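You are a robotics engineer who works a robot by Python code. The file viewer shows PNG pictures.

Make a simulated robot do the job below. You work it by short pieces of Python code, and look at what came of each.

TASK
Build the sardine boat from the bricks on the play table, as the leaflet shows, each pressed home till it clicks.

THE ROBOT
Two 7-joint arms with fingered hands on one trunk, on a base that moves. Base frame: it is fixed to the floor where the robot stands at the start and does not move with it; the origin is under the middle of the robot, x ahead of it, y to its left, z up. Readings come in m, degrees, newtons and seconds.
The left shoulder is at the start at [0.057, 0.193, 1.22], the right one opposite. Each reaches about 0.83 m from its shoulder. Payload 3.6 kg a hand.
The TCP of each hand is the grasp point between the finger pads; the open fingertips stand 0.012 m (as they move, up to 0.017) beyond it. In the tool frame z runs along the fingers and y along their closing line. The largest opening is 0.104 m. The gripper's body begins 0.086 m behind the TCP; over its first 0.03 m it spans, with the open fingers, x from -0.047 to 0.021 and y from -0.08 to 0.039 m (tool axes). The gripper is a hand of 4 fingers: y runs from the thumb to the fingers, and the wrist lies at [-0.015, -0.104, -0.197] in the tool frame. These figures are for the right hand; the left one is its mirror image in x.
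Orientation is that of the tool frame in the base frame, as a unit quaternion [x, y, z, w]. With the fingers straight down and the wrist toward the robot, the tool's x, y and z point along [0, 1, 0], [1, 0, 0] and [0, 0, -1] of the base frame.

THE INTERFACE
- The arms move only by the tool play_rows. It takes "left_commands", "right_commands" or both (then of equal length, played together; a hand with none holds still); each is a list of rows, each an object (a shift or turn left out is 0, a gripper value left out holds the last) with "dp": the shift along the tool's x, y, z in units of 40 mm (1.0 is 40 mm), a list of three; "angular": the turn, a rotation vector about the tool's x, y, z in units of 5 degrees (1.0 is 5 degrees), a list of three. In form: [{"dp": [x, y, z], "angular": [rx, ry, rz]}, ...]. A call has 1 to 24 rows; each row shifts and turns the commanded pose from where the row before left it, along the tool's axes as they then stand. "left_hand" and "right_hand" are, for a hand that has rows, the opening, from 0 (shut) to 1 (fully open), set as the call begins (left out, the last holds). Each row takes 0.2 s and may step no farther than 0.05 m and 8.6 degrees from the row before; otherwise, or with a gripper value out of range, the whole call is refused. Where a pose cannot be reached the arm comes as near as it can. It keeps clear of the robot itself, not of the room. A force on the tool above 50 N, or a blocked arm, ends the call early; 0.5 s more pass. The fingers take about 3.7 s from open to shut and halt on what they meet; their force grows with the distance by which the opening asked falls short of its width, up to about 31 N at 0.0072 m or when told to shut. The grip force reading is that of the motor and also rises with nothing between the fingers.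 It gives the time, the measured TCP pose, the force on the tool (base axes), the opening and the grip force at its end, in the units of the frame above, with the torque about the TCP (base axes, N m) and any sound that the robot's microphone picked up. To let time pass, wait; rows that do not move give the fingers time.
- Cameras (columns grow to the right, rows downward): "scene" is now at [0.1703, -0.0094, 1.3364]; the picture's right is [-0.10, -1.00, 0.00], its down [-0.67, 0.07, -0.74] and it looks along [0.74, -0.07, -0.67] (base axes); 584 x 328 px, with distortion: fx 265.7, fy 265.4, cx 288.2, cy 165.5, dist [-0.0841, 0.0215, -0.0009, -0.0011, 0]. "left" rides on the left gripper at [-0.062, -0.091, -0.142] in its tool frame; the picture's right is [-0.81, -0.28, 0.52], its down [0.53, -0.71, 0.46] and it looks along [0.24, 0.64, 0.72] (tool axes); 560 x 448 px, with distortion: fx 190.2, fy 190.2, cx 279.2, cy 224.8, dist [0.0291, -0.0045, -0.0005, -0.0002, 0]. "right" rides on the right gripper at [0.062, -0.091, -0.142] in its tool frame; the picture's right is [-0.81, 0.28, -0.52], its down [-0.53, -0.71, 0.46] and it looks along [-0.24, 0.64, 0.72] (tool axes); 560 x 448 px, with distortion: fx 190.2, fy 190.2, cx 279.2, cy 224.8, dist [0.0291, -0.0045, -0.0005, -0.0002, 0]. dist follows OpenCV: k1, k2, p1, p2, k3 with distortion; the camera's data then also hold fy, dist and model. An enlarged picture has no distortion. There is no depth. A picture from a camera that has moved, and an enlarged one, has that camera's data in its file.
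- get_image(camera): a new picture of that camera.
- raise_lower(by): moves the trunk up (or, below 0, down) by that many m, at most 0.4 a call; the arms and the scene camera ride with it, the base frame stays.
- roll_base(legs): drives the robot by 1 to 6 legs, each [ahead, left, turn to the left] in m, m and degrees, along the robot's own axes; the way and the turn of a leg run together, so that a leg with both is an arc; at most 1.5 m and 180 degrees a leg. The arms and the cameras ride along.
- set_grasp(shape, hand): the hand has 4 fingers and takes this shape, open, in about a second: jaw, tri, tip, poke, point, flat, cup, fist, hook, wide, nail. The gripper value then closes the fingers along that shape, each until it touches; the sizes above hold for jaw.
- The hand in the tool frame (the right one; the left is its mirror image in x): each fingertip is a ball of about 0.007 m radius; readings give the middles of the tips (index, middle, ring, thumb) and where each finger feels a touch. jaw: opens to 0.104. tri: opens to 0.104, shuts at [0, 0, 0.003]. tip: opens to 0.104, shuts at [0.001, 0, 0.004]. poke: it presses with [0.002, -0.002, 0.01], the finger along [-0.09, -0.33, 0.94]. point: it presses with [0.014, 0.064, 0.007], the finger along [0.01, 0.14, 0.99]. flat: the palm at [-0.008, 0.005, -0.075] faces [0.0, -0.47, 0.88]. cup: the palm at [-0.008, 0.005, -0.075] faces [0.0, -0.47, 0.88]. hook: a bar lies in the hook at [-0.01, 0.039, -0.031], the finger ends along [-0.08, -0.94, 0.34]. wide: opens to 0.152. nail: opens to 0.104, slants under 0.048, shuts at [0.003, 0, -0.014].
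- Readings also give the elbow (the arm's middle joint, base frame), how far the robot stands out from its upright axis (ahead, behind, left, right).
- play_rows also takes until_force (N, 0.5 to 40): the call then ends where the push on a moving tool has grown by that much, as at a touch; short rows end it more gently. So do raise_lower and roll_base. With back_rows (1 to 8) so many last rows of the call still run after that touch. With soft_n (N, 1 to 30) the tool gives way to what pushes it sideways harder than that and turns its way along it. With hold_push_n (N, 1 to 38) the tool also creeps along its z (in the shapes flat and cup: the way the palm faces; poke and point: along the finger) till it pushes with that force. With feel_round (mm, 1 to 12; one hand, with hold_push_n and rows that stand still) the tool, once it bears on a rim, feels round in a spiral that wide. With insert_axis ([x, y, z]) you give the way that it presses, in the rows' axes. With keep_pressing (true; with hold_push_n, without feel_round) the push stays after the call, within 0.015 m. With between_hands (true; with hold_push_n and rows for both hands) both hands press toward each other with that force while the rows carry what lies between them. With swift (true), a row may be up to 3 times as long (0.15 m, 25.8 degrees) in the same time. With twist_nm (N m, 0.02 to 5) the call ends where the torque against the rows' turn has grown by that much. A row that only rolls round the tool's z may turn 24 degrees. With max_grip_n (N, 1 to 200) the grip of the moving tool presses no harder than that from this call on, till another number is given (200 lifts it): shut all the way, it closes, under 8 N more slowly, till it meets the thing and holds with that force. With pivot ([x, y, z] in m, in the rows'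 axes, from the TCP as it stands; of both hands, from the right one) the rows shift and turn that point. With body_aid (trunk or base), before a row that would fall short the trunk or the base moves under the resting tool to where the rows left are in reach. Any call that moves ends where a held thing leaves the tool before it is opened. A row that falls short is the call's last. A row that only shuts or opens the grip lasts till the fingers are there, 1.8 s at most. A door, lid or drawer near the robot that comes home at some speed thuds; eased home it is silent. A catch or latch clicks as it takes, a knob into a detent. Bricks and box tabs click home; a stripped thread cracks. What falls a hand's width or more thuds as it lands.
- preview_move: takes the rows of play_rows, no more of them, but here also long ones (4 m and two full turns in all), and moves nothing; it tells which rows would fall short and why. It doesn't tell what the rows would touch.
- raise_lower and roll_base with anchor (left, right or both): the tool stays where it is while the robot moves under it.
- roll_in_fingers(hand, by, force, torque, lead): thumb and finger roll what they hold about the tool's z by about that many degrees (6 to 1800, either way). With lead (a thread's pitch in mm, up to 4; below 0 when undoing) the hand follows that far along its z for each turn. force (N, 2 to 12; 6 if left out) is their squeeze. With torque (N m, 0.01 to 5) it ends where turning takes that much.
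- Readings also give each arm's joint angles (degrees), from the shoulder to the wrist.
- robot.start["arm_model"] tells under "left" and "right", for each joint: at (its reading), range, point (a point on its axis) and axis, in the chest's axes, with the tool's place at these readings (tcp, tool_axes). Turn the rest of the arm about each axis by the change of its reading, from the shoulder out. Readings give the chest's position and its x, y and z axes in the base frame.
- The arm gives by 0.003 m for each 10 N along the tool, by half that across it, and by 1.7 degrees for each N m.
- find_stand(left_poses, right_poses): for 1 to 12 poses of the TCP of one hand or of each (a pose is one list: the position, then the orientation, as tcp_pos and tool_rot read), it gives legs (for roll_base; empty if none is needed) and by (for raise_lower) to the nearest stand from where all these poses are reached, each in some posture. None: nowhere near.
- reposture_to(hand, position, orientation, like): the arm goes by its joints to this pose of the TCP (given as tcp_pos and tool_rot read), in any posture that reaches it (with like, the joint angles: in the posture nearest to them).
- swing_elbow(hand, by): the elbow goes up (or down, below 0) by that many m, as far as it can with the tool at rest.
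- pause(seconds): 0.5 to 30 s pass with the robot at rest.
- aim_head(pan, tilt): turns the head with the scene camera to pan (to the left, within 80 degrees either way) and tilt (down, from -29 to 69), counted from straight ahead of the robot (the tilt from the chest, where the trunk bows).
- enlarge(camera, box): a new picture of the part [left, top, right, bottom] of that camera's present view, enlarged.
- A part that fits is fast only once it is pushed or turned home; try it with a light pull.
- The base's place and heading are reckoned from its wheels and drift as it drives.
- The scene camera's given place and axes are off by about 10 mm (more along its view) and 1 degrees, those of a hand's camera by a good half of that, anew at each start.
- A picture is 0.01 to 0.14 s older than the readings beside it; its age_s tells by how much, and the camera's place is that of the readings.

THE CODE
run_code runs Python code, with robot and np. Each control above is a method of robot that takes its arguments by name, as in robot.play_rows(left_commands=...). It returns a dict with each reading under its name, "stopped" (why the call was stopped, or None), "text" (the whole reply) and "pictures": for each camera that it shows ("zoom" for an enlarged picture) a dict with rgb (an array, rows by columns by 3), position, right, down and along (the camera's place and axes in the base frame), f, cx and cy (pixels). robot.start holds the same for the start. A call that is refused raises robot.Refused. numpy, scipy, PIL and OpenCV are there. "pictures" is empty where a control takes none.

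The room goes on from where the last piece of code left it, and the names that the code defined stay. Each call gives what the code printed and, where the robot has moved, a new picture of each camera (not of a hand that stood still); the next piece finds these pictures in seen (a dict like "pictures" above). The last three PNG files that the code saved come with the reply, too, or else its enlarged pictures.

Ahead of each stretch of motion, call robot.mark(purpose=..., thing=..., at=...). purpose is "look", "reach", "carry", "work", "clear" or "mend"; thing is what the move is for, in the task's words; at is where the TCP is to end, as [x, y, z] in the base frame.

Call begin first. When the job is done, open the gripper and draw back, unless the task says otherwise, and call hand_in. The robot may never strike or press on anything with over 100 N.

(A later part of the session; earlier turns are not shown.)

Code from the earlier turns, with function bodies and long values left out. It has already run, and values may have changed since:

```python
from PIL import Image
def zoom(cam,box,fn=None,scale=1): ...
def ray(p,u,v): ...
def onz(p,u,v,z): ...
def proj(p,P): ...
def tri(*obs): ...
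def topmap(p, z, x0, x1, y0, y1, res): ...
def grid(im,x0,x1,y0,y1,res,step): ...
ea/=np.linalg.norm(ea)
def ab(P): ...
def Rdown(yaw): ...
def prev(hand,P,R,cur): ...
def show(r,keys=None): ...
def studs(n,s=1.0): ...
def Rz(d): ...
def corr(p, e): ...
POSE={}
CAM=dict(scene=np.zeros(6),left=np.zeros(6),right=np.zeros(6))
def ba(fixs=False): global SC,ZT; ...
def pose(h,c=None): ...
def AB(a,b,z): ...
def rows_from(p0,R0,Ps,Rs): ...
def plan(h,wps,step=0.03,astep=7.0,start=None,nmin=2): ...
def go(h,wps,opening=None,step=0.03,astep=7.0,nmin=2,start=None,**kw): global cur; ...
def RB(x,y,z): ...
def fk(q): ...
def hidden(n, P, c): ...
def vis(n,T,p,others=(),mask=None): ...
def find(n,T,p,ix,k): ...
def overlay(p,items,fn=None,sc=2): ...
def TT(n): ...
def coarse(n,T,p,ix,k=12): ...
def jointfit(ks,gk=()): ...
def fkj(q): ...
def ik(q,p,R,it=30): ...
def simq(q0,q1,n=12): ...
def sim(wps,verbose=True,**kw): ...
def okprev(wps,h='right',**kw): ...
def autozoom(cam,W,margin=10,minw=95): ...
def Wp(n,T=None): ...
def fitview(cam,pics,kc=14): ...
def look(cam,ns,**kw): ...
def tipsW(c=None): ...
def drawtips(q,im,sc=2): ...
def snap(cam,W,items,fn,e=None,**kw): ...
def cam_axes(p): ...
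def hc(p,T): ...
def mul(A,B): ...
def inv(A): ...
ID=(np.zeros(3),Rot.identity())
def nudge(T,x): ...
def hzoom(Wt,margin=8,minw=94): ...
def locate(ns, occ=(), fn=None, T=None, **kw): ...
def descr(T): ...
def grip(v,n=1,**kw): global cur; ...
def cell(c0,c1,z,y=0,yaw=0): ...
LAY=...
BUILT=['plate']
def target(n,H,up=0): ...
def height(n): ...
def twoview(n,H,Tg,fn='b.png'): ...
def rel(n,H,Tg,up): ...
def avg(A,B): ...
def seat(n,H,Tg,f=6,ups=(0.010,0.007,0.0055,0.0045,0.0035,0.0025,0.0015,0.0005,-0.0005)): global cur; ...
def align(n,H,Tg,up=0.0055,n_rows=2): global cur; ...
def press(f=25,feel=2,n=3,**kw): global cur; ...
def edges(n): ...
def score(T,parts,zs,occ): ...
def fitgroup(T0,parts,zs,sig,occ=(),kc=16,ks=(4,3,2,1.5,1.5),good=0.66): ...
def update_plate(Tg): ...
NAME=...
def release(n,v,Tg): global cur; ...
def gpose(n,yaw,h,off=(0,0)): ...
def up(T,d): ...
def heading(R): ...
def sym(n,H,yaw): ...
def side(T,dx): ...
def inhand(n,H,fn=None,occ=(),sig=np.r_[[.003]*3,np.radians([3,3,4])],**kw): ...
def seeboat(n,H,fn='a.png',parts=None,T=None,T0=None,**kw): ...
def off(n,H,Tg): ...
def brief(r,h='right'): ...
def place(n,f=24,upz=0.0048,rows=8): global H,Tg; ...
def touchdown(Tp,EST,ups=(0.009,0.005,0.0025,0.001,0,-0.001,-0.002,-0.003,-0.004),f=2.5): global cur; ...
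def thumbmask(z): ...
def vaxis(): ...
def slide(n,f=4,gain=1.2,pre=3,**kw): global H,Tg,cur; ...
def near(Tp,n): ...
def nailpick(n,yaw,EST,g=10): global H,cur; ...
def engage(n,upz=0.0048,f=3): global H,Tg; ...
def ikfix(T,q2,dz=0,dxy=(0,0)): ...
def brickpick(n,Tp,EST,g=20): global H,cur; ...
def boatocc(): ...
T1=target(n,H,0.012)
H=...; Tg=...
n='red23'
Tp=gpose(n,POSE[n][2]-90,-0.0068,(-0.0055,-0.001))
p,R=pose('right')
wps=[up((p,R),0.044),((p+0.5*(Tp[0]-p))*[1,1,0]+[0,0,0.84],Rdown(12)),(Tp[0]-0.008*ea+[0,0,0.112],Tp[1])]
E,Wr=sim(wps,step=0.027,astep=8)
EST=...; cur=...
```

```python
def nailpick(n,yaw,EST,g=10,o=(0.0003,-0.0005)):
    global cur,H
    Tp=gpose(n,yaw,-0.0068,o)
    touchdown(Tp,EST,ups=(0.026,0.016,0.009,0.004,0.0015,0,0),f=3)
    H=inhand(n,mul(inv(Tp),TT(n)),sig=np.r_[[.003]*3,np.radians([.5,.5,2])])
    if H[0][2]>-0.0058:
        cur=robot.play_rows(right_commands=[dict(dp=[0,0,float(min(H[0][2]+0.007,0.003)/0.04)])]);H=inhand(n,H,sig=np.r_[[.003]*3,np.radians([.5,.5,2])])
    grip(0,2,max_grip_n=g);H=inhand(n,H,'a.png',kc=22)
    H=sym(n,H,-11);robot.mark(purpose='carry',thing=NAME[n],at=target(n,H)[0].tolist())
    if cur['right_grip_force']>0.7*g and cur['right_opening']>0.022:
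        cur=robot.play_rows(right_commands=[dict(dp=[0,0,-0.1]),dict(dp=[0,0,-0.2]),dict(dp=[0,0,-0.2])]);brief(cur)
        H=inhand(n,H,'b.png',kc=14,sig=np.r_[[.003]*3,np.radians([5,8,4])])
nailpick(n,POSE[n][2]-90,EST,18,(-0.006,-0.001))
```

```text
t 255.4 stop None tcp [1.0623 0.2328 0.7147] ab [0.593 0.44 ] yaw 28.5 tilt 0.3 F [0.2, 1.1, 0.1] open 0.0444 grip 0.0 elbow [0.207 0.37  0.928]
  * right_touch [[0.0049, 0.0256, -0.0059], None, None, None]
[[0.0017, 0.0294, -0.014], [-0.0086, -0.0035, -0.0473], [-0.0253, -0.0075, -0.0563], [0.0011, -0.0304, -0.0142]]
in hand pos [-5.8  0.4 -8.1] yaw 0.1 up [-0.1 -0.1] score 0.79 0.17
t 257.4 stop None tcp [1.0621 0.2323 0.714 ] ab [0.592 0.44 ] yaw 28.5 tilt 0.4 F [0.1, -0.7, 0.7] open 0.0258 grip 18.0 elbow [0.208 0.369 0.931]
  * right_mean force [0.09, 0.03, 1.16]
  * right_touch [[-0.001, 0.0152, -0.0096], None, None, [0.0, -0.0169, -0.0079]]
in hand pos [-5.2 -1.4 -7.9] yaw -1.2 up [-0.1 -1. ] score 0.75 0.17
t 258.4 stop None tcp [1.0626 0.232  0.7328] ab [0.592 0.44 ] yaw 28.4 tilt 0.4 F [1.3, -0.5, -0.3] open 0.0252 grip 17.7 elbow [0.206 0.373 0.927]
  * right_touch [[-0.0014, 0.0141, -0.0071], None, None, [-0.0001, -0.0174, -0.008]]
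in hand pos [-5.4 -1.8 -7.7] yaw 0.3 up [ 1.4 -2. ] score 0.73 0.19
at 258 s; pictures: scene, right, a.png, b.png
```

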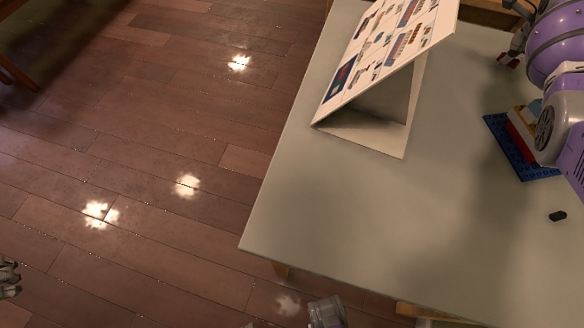

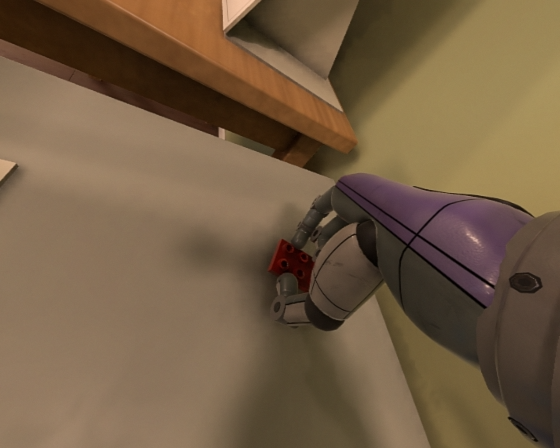

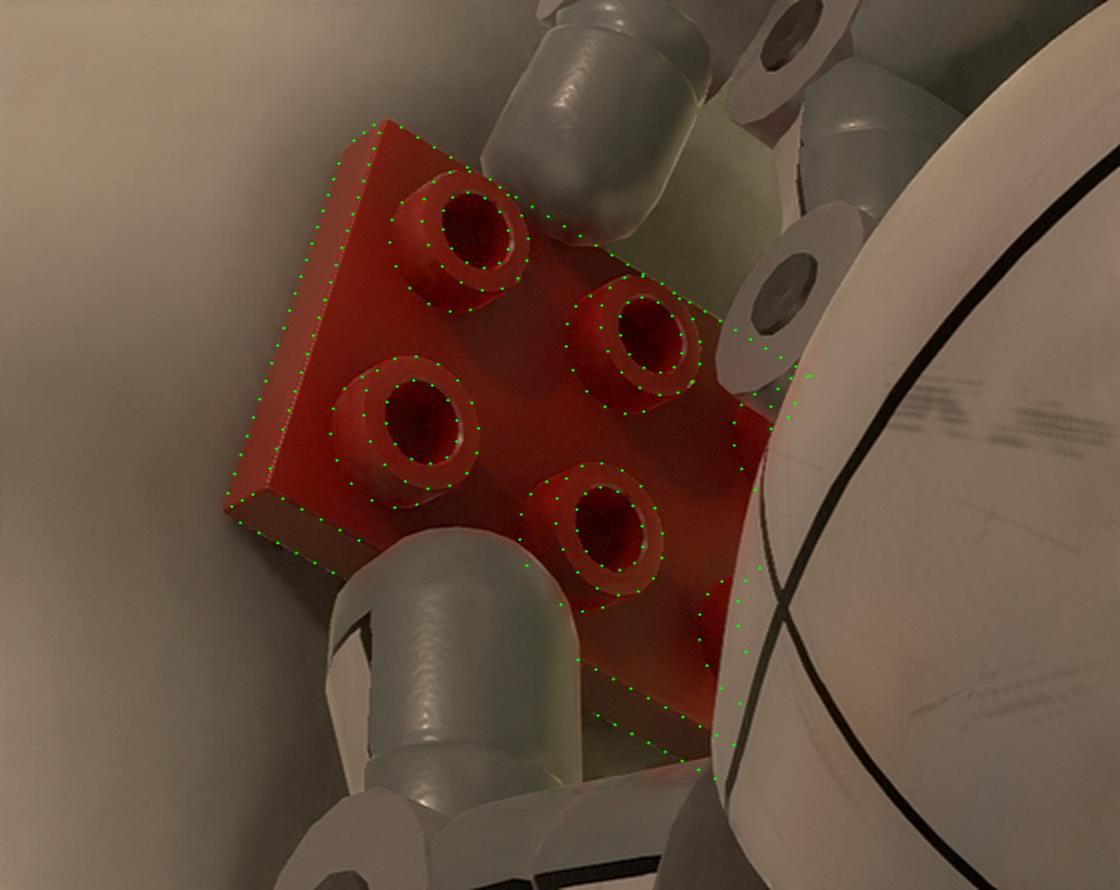

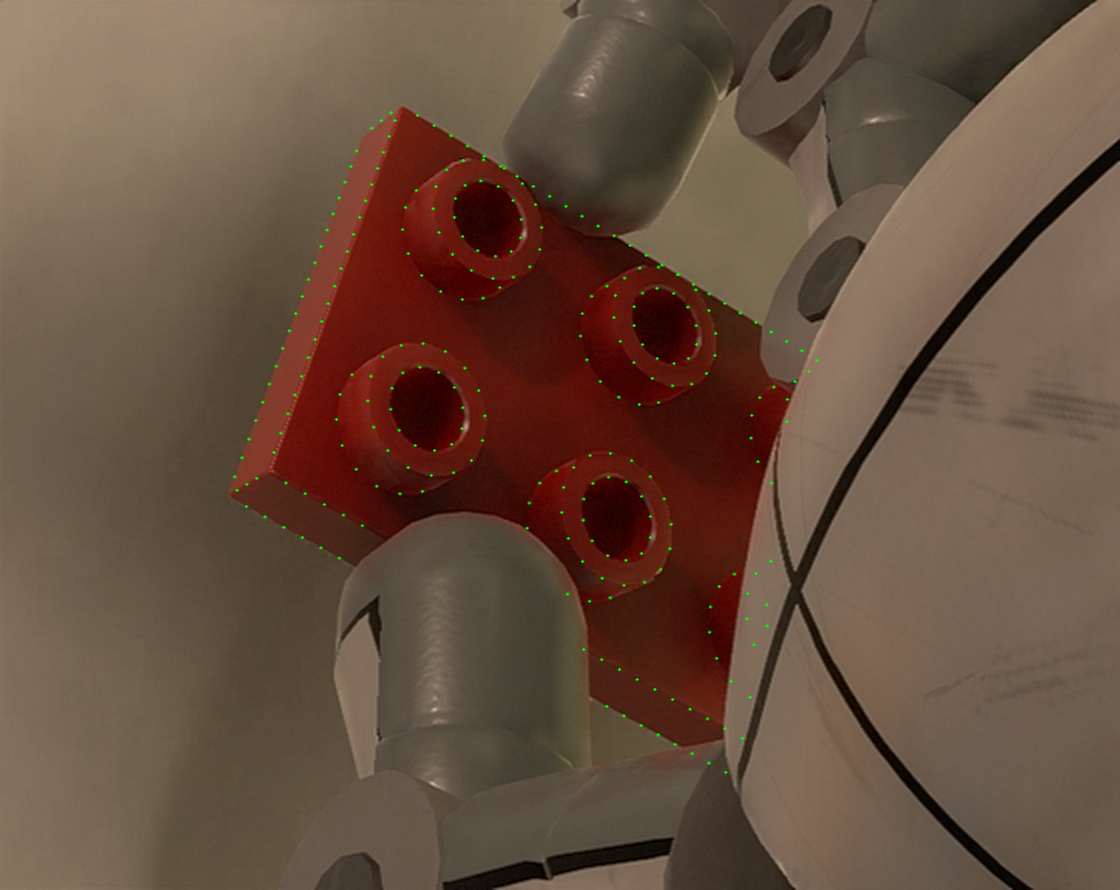

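```python
cur=robot.raise_lower(by=0.085);brief(cur);H=inhand(n,H,kc=8,sig=np.r_[[.003]*3,np.radians([5,8,4])])
T1=target(n,H,0.012);p,R=pose('right');wps=[((p+T1[0])/2*[1,1,0]+[0,0,0.83],Rdown(10)),up(T1,0.01),T1];E,Wr=sim(wps,step=0.025,astep=8)
if p[2]>0.8 and E[:,1].max()<0.525 and okprev(wps,step=0.025,astep=8):
    go('right',wps,step=0.025,astep=8);H=inhand(n,H,kc=8);Tg=seeboat(n,H,'b.png')
    if np.linalg.norm(off(n,H,Tg)[0][:2])<0.007:print(engage(n))
```

```text
t 260.0 stop None tcp [1.0622 0.2334 0.8189] ab [0.593 0.439] yaw 28.5 tilt 0.4 F [0.2, 0.5, -0.2] open 0.0251 grip 18.7 elbow [0.208 0.367 1.026]
  * right_touch [[-0.0023, 0.0136, -0.0079], None, None, [0.0002, -0.0174, -0.0081]]
in hand pos [-5.5 -1.7 -7.6] yaw 0.3 up [ 1.5 -2.2] score 0.74 0.15
sim: elbow end [0.054 0.399 0.9  ] max b 0.406 min z 0.9 wrist end [0.318 0.371 1.017] b range 0.371 0.401 err 0.0001 q [  29.   27.   36.  104.   -9. -103.   60.]
t 262.6 stop None tcp [0.9529 0.049  0.8138] ab [0.379 0.449] yaw -6.3 tilt 2.8 F [-0.7, -0.2, -0.1] open 0.0249 grip 18.4 elbow [0.053 0.396 0.896]
  * right_touch [[-0.0005, 0.0147, -0.0083], None, None, [-0.0004, -0.0164, -0.0081]]
in hand pos [-5.1 -1.  -7.5] yaw -1.8 up [1.5 0. ] score 0.74 0.21
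boat shift(tool) [1.2 3.1 0.6] [ 0.12 -0.02 -0.7 ] score 0.79 0.22
>> piece from its seat: pos [-1.3  1.4 10.3] yaw 1.7 up [-0.1 -2.1]
plate [9.50500e-01 2.11000e-02 8.38606e+01] z 0.7213
t 263.5 stop None tcp [0.9521 0.0505 0.8093] ab [0.38  0.448] yaw -8.2 tilt 1.6 F [0.1, 0.1, -0.7] open 0.0248 grip 17.8 elbow [0.052 0.389 0.897]
  * right_touch [[-0.0004, 0.0156, -0.0085], None, None, [-0.0015, -0.0166, -0.008]]
in hand pos [-5.  -0.6 -7.6] yaw -2.9 up [2.  1.5] score 0.75 0.2
boat shift(tool) [-0.2 -2.2 -0.1] [ 0.09  0.2  -0.  ] score 0.81 0.22
>> piece from its seat: pos [0.7 0.3 5. ] yaw 0.9 up [ 0.5 -1.7]
plate [9.4830e-01 2.1200e-02 8.3865e+01] z 0.7221
t 264.3 stop None tcp [0.9542 0.0511 0.8083] ab [0.382 0.449] yaw -8.3 tilt 1.6 F [-0.1, -0.8, 3.5] open 0.0248 grip 18.2 elbow [0.053 0.388 0.897]
  * right_touch [[0.0008, 0.0147, -0.0075], None, None, [-0.0002, -0.0162, -0.0075]]
in hand pos [-4.5 -0.8 -7.6] yaw -2.5 up [1.1 1.1] score 0.73 0.2
boat shift(tool) [ 1.8  1.8 -0.5] [ 0.01  0.14 -0.04] score 0.80 0.21
>> piece from its seat: pos [0.2 0.2 3.6] yaw 0.3 up [-0.4 -1.2]
plate [9.50400e-01 2.27000e-02 8.39097e+01] z 0.7225
True
at 264 s; pictures: scene, right, left, b.png, a.png
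```

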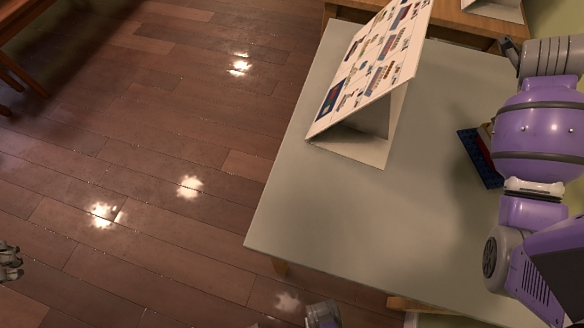

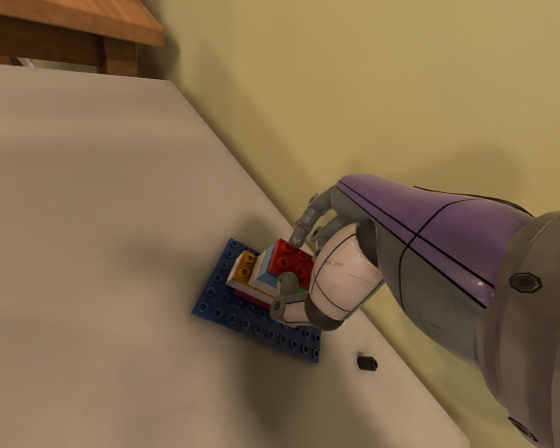

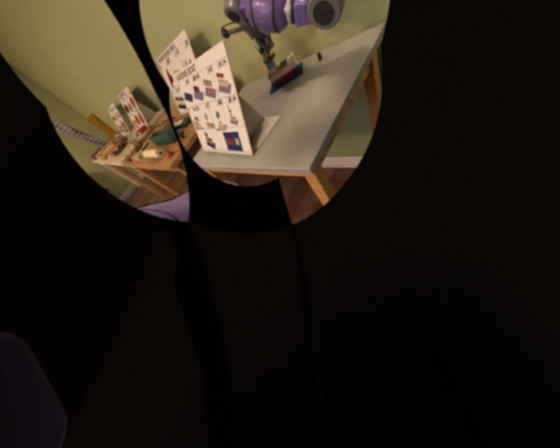

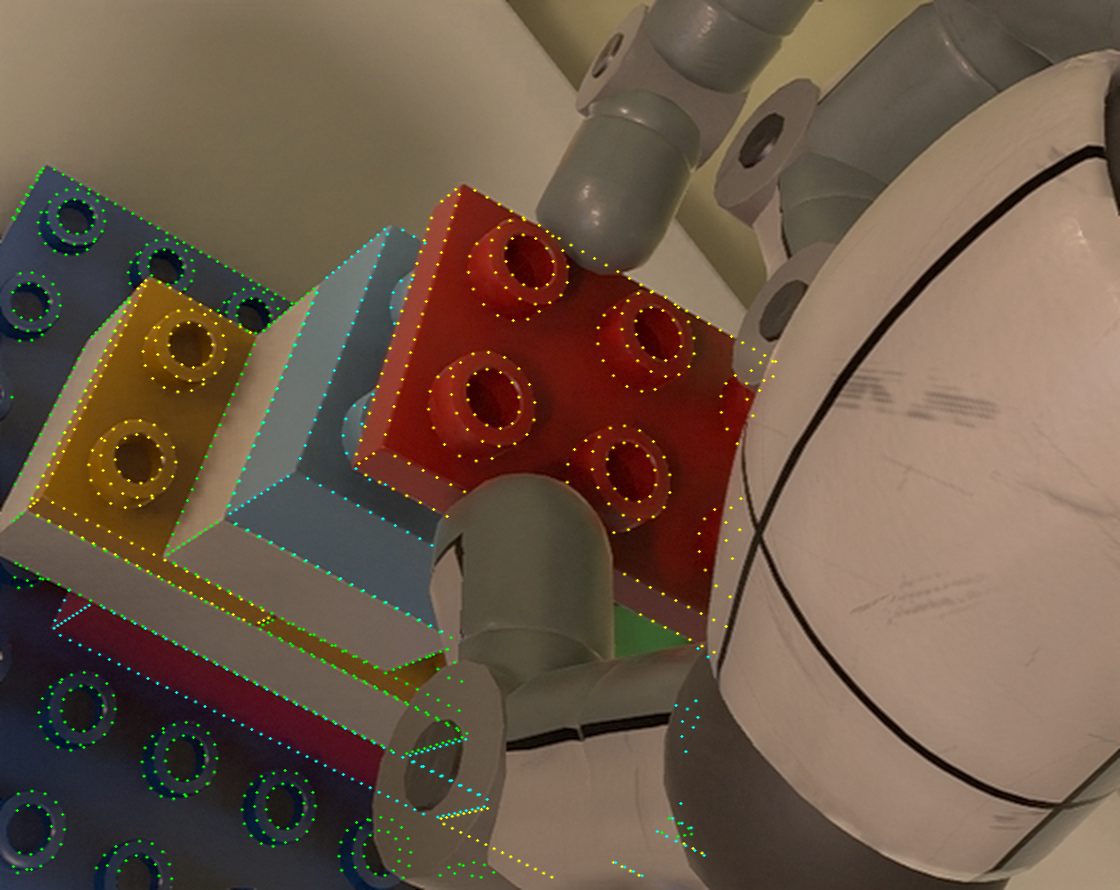

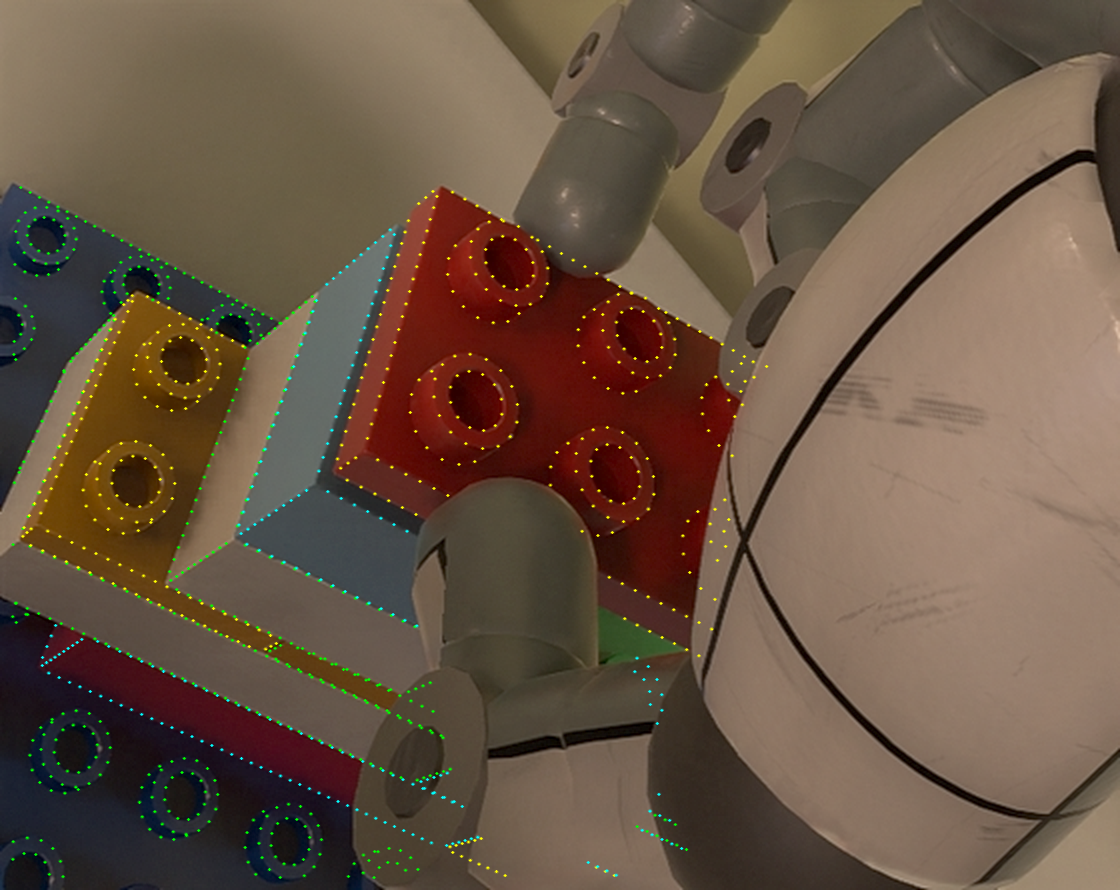

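```python
grip(0,1,max_grip_n=24)
press(16,0,9,insert_axis=vaxis());H=inhand(n,H,kc=14);Tg=seeboat(n,H)
```

```text
t 264.9 stop None tcp [0.9545 0.0508 0.8083] ab [0.382 0.45 ] yaw -8.4 tilt 1.6 F [-0.9, -0.1, 3.3] open 0.0243 grip 23.9 elbow [0.053 0.388 0.897]
  * right_mean force [-0.08, -0.47, 3.39]
  * right_touch [[0.0042, 0.0146, -0.0078], None, None, [0.0053, -0.0167, -0.0074]]
t 266.9 stop None tcp [0.9542 0.0507 0.802 ] ab [0.381 0.45 ] yaw -8.3 tilt 1.9 F [-2.2, -0.6, 13.3] open 0.0262 grip 23.5 elbow [0.045 0.39  0.893]
  * right_mean force [-1.22, 0.28, 11.63]
  * right_touch [[0.0058, 0.0148, -0.0119], None, None, [0.0021, -0.0159, -0.0089]]
  * heard click
in hand pos [ -3.7  -0.3 -10.9] yaw -3.1 up [ 1.8 -0.7] score 0.75 0.17
boat shift(tool) [ 0.2  1.  -0.9] [ 0.05  0.05 -1.19] score 0.80 0.22
>> piece from its seat: pos [0.1 0.1 0.2] yaw -0.2 up [0.1 0.8]
plate [9.5130e-01 2.2700e-02 8.5096e+01] z 0.7229
at 267 s; pictures: scene, right, a.png
```

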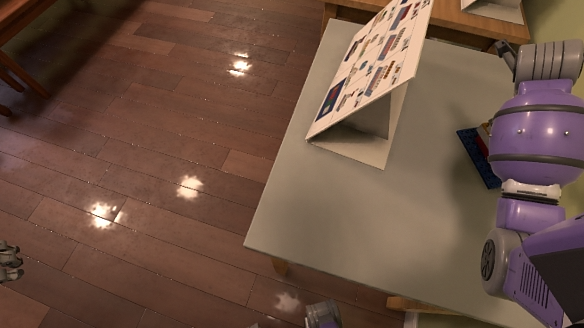

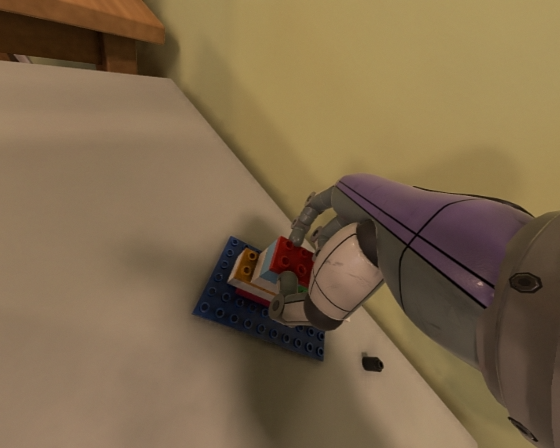

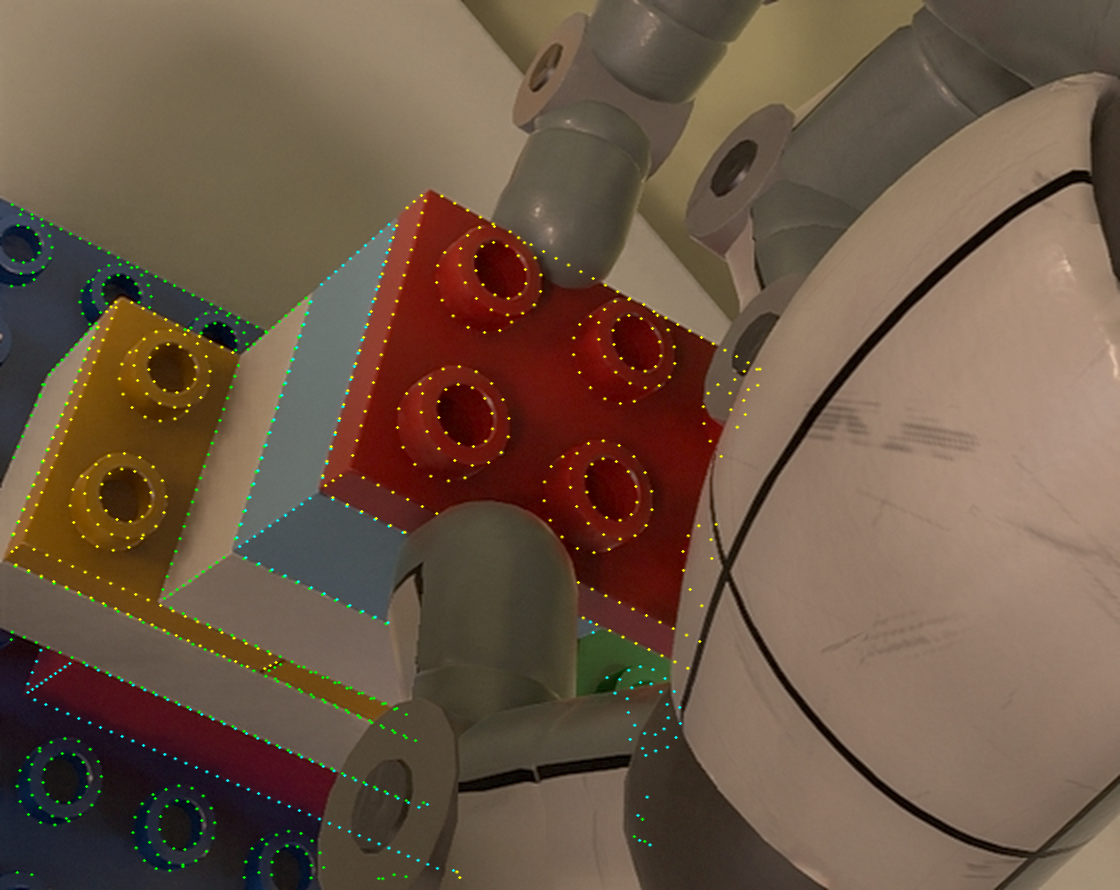

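```python
release(n,0.42,Tg)
n='black';Tp=gpose(n,-5,0.0,(0.0005,-0.001))
print([ikfix(up(Tp,u),12.4) for u in(0,0.06,0.11)])
robot.mark(purpose='reach',thing=NAME[n],at=Tp[0].tolist())
p,R=pose('right');wps=[up((p,R),0.036),((p+0.7*(Tp[0]-p))*[1,1,0]+[0,0,0.825],Rdown(-5)),up(Tp,0.06),up(Tp,0.035)];E,Wr=sim(wps,step=0.027,astep=8)
if E[:,1].max()<0.5 and max(ikfix(up(Tp,u),12.4)[0][1] for u in(0,0.06))<0.51 and okprev(wps,step=0.027,astep=8):
    go('right',wps[:1],step=0.027)
    go('right',wps[1:],step=0.027,astep=8,opening=0.3,start=wps[0])
    Tg=seeboat(None,None,'b.png')
    EST=locate([n],fn='a.png');print(descr(mul(inv(EST),TT(n))),Tg[0],cur['right_fingertips'])
```

```text
plate [9.5130e-01 2.2700e-02 8.5096e+01] z 0.7229
eased [-0.7, 0.2, 7.8] [0.9543, 0.0508, 0.8024] pop
t 269.9 stop None tcp [0.9536 0.0496 0.8023] ab [0.38 0.45] yaw -8.3 tilt 1.8 F [0.2, 0.0, 0.7] open 0.0426 grip 0.0 elbow [0.052 0.388 0.894]
  * right_mean force [-0.05, -0.27, 0.57]
[(array([-0.147,  0.456,  0.919]), array([-10.,  12.,  41., 121.,  -3., -82.,  71.]), np.float64(0.0)), (array([-0.14 ,  0.454,  0.916]), array([ -8.,  12.,  48., 130.,   1., -93.,  64.]), np.float64(0.0)), (array([-0.118,  0.442,  0.903]), array([  -2.,   12.,   55.,  136.,    2., -103.,   55.]), np.float64(0.0))]
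sim: elbow end [-0.139  0.398  0.887] max b 0.418 min z 0.884 wrist end [0.141 0.426 0.954] b range 0.365 0.426 err 0.0 q [  0.   4.  51. 126.  -6. -88.  54.]
t 270.9 stop None tcp [0.9545 0.0505 0.8329] ab [0.381 0.45 ] yaw -8.3 tilt 1.3 F [0.7, 0.0, -0.2] open 0.0426 grip 0.0 elbow [0.062 0.392 0.897]
t 273.3 stop None tcp [ 0.9095 -0.1303  0.753 ] ab [0.206 0.512] yaw -4.9 tilt 0.4 F [-0.6, 0.0, 0.3] open 0.0315 grip 0.1 elbow [-0.144  0.462  0.926]
boat shift(tool) [ 0.2  1.  -0.8] [ 0.07  0.24 -0.03] score 0.79 0.2
plate [9.52400e-01 2.28000e-02 8.51255e+01] z 0.7229
locate shift(tool) [ 0.6  0.8 -0.1] [-0.01 -0.02 -0.  ] score 0.79 0.28
pos [ 0.7 -2.4 30.9] yaw 85.1 up [-0.1  0.3] [0.15634317 0.02935164 0.02991452] [[0.0016, 0.023, -0.0135], [-0.0096, -0.0036, -0.0464], [-0.0248, -0.0066, -0.0559], [0.002, -0.0228, -0.0151]]
at 273 s; pictures: scene, right, b.png, a.png
```

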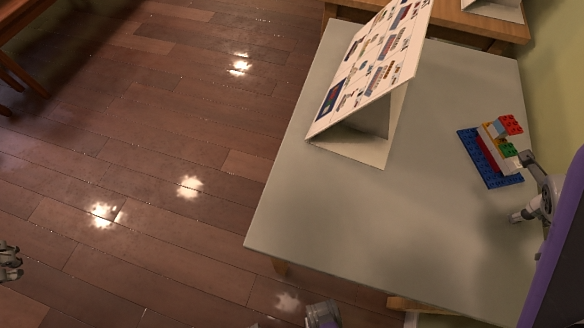

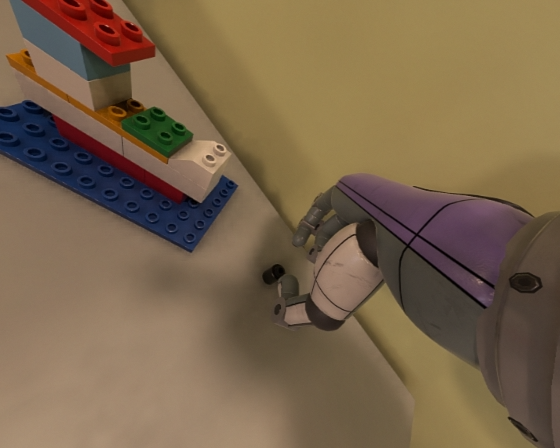

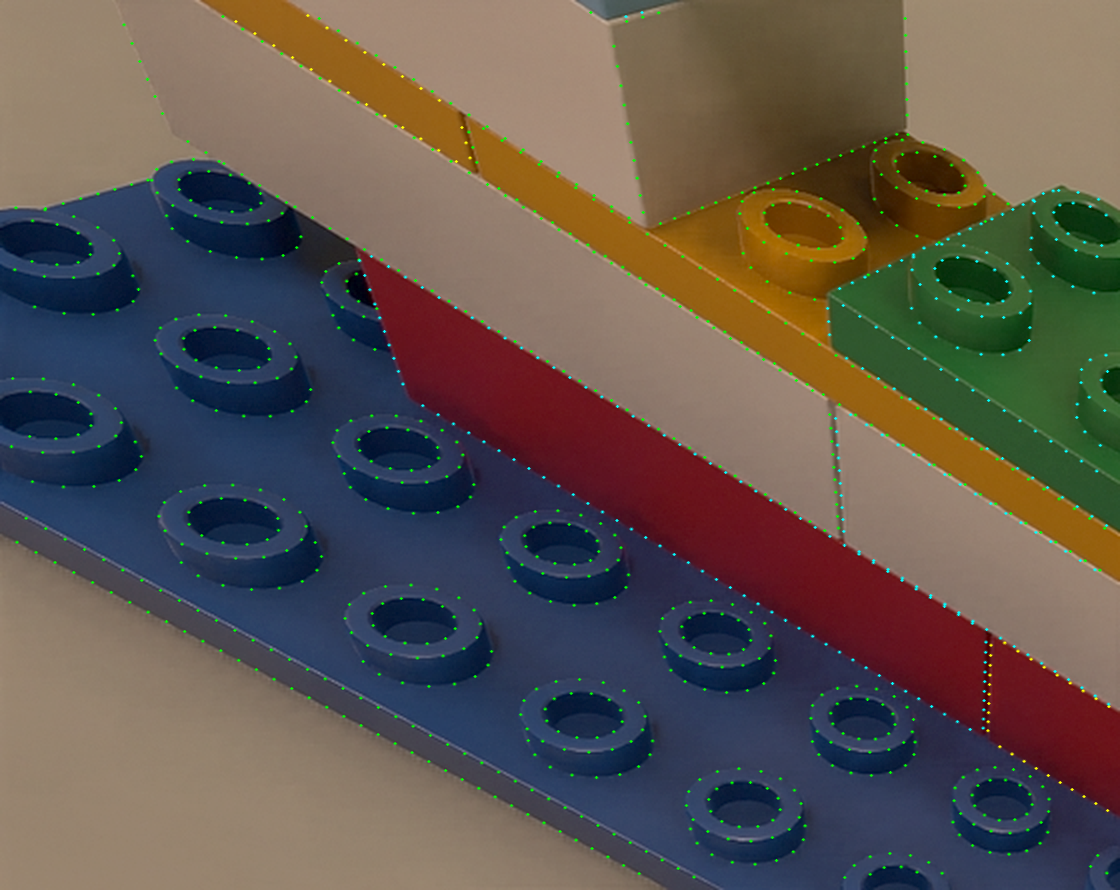

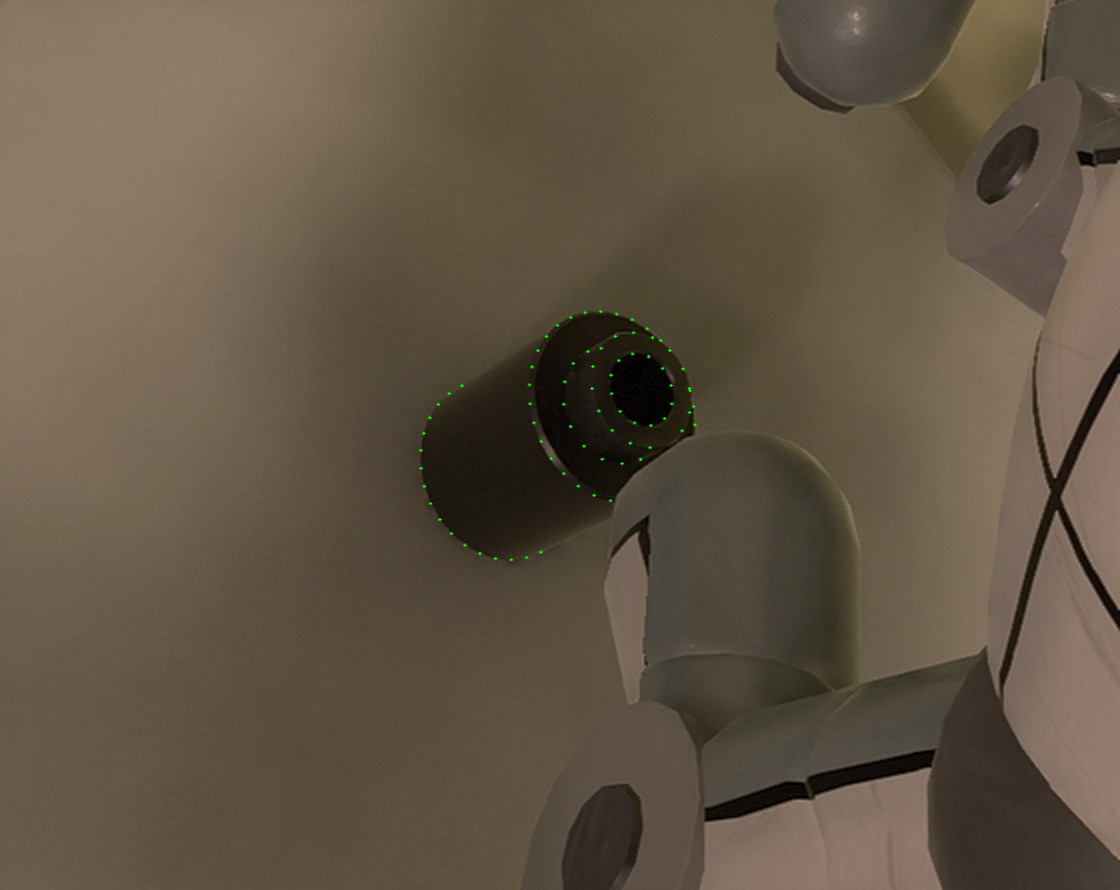

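```python
def audit(Tg,ns,fns=('a.png','b.png')):
    z=autozoom('scene',np.r_[Wp('plate'),Wp('red23',mul(TT('plate'),LAY['red23']))],margin=3);q=corr(z,CAM['scene'])
    Ts,x,m,med=fitgroup(TT('plate'),[(b,LAY[b]) for b in BUILT if b not in('red23','black')],[q],np.r_[[.003]*3,np.radians([.15,.15,1.])],kc=10);print('scene',m,med)
    for b in ns:
        Ib=[(c,mul(Ts,LAY[c])) for c in BUILT];q2=corr(autozoom('scene',Wp(b,mul(Ts,LAY[b])),margin=3),CAM['scene'])
        M=mul(Tg,inv(Ts));q2['position']=M[0]+M[1].apply(q2['position']);q2['right'],q2['down'],q2['along']=M[1].apply(cam_axes(q2))
        zh=hzoom(Wp(b,mul(Tg,LAY[b])),margin=14);occ=[(c,mul(Tg,LAY[c])) for c in BUILT if c!=b]
        Hn,x,m,med=fitgroup(mul(Tg,LAY[b]),[(b,ID)],[zh,q2],np.r_[[.003]*3,np.radians([3,3,3])],occ,kc=0,ks=(4,3,2,1.5,1.5),good=0.5)
        print(b,descr(off(b,Hn,Tg)),m,med)
    Image.fromarray(zh['rgb']).resize((1120,890),Image.LANCZOS).save(fns[0]);Image.fromarray(q2['rgb']).resize((1168,654),Image.LANCZOS).save(fns[1])
    overlay(zh,[(c,mul(Tg,LAY[c])) for c in BUILT],'c.png')
audit(Tg,['slope','green','w22','blue','red23'])
```

```text
scene score 0.84 0.16
slope pos [-0.  -0.3  0.3] yaw 0.4 up [ 0.4 -0. ] score 0.65 0.18
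green pos [-0.3  0.4  0.5] yaw 0.2 up [ 0.  -0.1] score 0.86 0.16
w22 pos [-0.2  0.3  0.1] yaw 0.4 up [ 0.5 -0.4] score 0.84 0.22
blue pos [-0.1  0.4 -0.1] yaw -0.1 up [ 0.2 -0.8] score 0.88 0.11
red23 pos [-0.1  0.6  0.6] yaw -0.5 up [0.5 1.8] score 0.92 0.15
at 273 s; pictures: a.png, b.png, c.png
```

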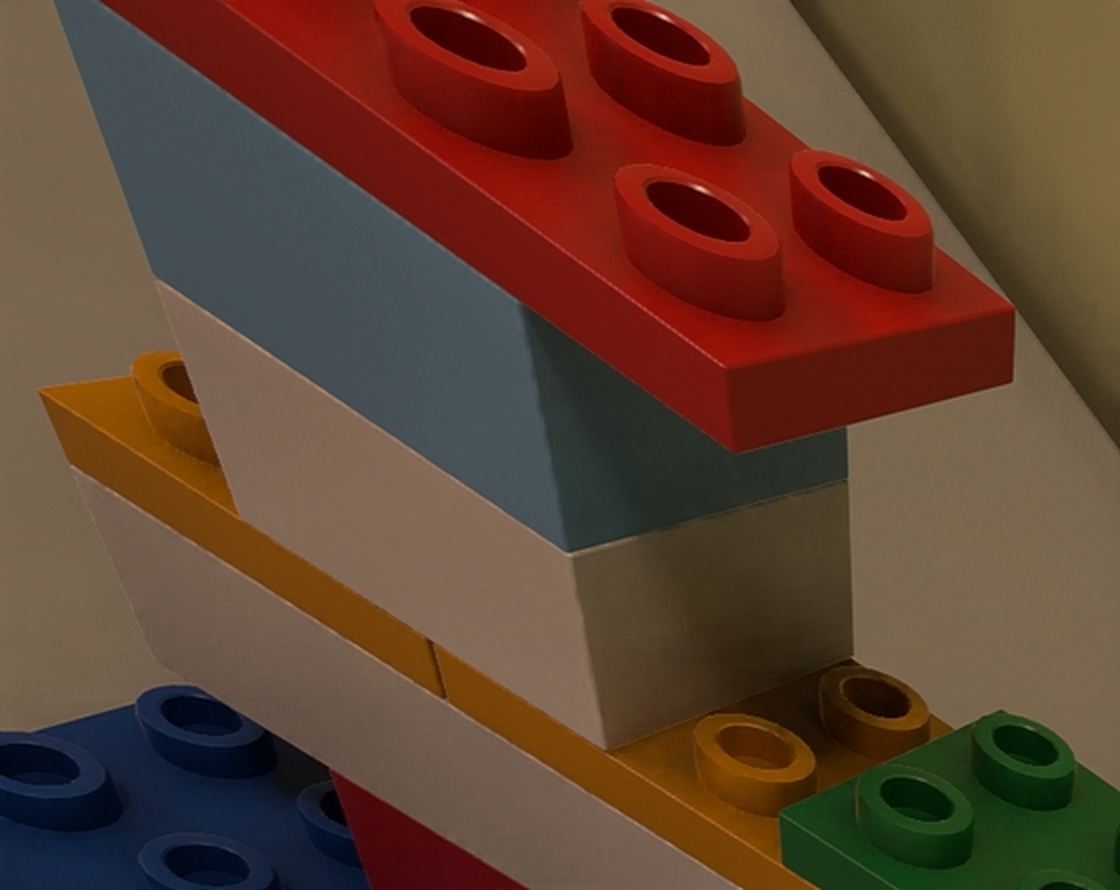

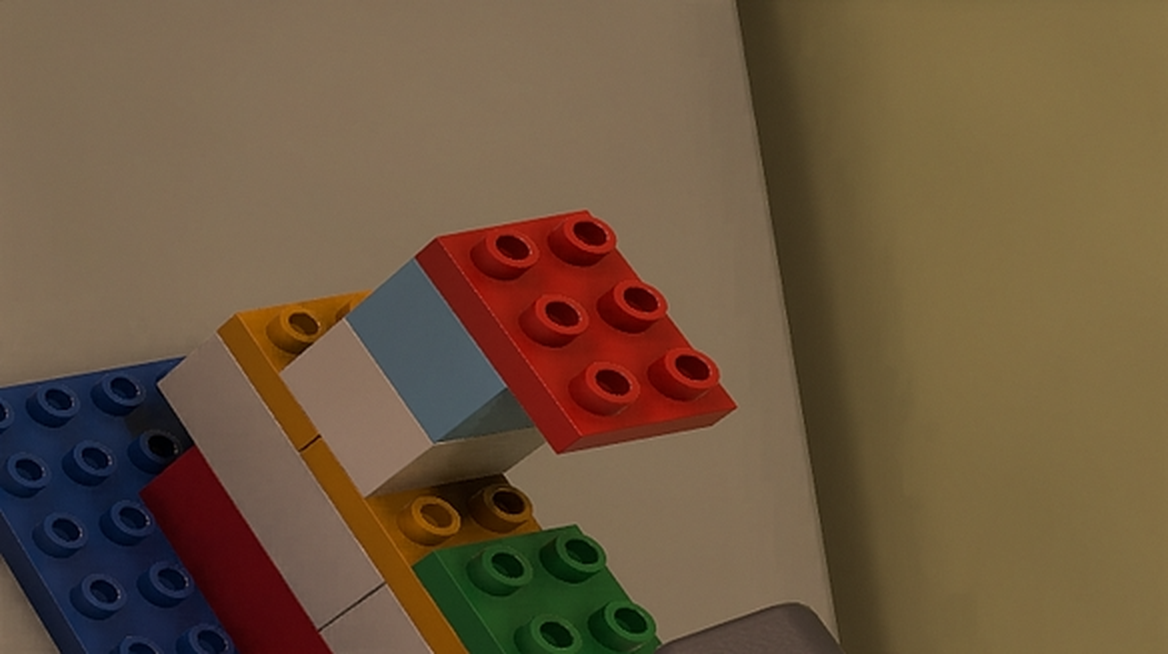

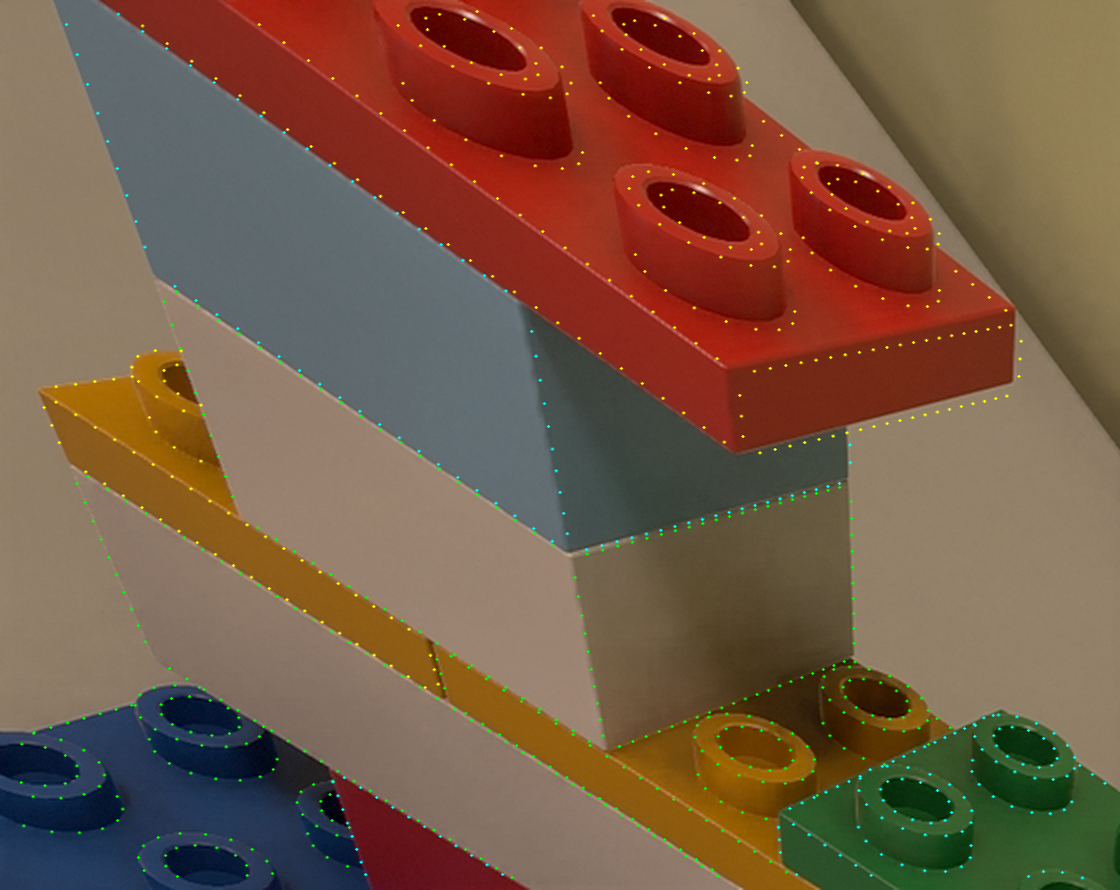

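```python
Pc=mul(TT('plate'),(np.array([0.032,-0.003,0.096]),Rz(0)))[0];Rr=Rdown(POSE['plate'][2]-90)
Tr=(Pc+[0,0,-0.004]-Rr.apply([0.002,0,0]),Rr)
robot.mark(purpose='mend',thing=NAME['red23'],at=Tr[0].tolist())
p,R=pose('right');wps=[((p+0.2*(Tr[0]-p))*[1,1,0]+[0,0,0.825],R),up(Tr,0.028),up(Tr,0.012)];E,_=sim(wps,step=0.027)
if E[:,1].max()<0.51 and okprev(wps,step=0.027):
    go('right',wps,step=0.027,opening=0,max_grip_n=15);print(cur['right_fingertips'])
    Tg=seeboat(None,None,None);print('tips in plate frame',(inv(Tg)[1].apply(np.array(cur['right_fingertips'])[[0,3]])+inv(Tg)[0]).round(4))
    overlay(hzoom(Wp('red23',mul(Tg,LAY['red23'])),margin=30),[(c,mul(Tg,LAY[c])) for c in BUILT],'a.png')
```

```text
sim: elbow end [0.061 0.457 0.934] max b 0.481 min z 0.922 wrist end [0.322 0.367 1.023] b range 0.367 0.425 err 0.0 q [  22.   39.   28.  104.    2. -105.   72.]
t 276.0 stop None tcp [0.957  0.0524 0.8258] ab [0.384 0.451] yaw -4.9 tilt 0.5 F [0.0, -0.2, -0.2] open 0.0 grip 2.4 elbow [0.061 0.454 0.933]
[[0.0049, 0.0045, -0.0137], [-0.0093, -0.0039, -0.0531], [-0.0245, -0.0053, -0.0601], [0.0018, -0.0081, -0.0157]]
boat shift(tool) [-0.6 -0.8 -0.9] [0.01 0.1  0.  ] score 0.82 0.22
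plate [9.51600e-01 2.23000e-02 8.51249e+01] z 0.7229
tips in plate frame [[ 0.0356 -0.0072  0.1166]
 [ 0.0325  0.0054  0.1185]]
at 276 s; pictures: scene, right, a.png
```

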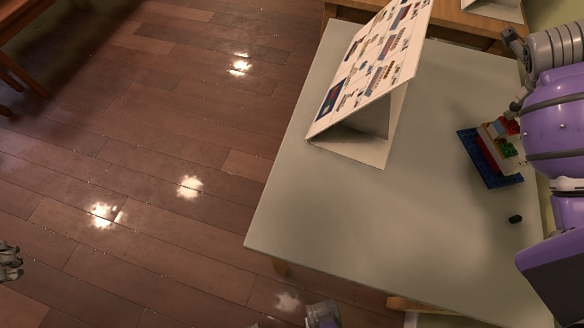

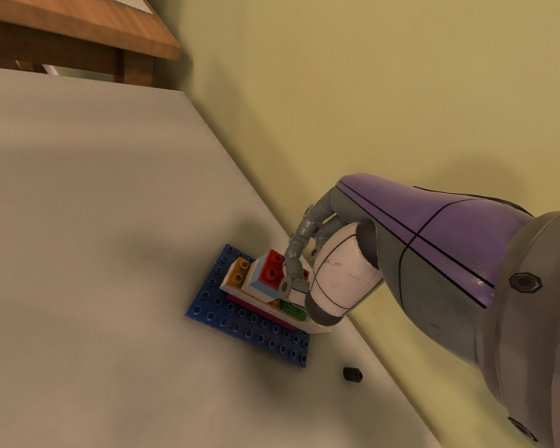

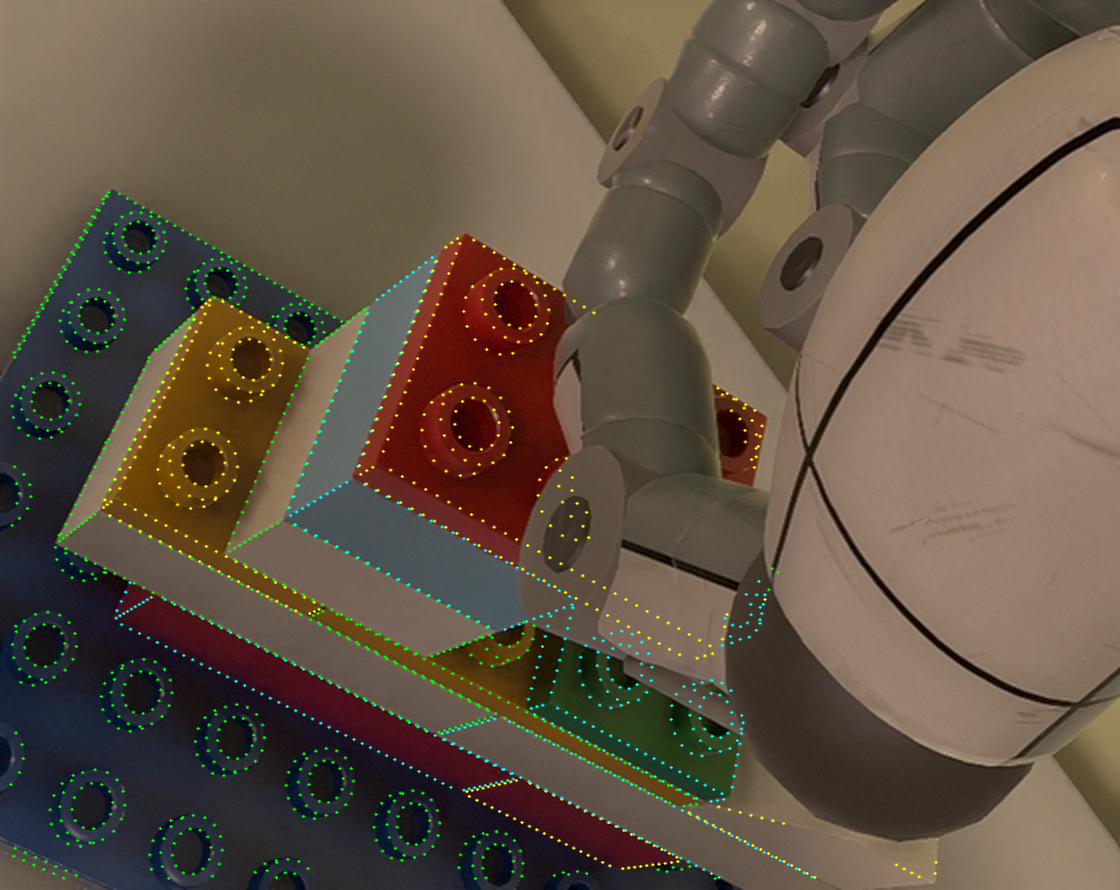

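```python
d=Tg[1].apply([-0.002,-0.0015,-0.008])
cur=robot.play_rows(right_commands=[dict(dp=[float(c) for c in d/0.04/2])]*2);brief(cur)
press(18,0,12,insert_axis=vaxis());print(cur['right_fingertips'])
Tg=seeboat(None,None,None);overlay(hzoom(Wp('red23',mul(Tg,LAY['red23'])),margin=30),[(c,mul(Tg,LAY[c])) for c in BUILT],'a.png');
```

```text
t 276.9 stop None tcp [0.9588 0.0501 0.8176] ab [0.383 0.454] yaw -4.9 tilt 0.4 F [0.2, 0.1, 0.3] open 0.0 grip 2.6 elbow [0.059 0.453 0.93 ]
t 279.4 stop None tcp [0.9605 0.0509 0.8115] ab [0.385 0.455] yaw -5.2 tilt 1.3 F [1.3, -2.9, 18.6] open 0.0 grip 14.8 elbow [0.056 0.451 0.928]
  * right_mean force [0.73, -2.47, 14.6]
  * right_touch [[0.0063, 0.0011, -0.0101], None, None, None]
  * heard click
[[0.0047, 0.0028, -0.0164], [-0.008, -0.0021, -0.0575], [-0.0253, -0.0047, -0.0651], [0.0036, -0.007, -0.0168]]
boat shift(tool) [ 0.5 -0.2 -0.3] [0.15 0.03 0.03] score 0.83 0.24
plate [9.51400e-01 2.28000e-02 8.50926e+01] z 0.7223
at 279 s; pictures: scene, right, a.png
```

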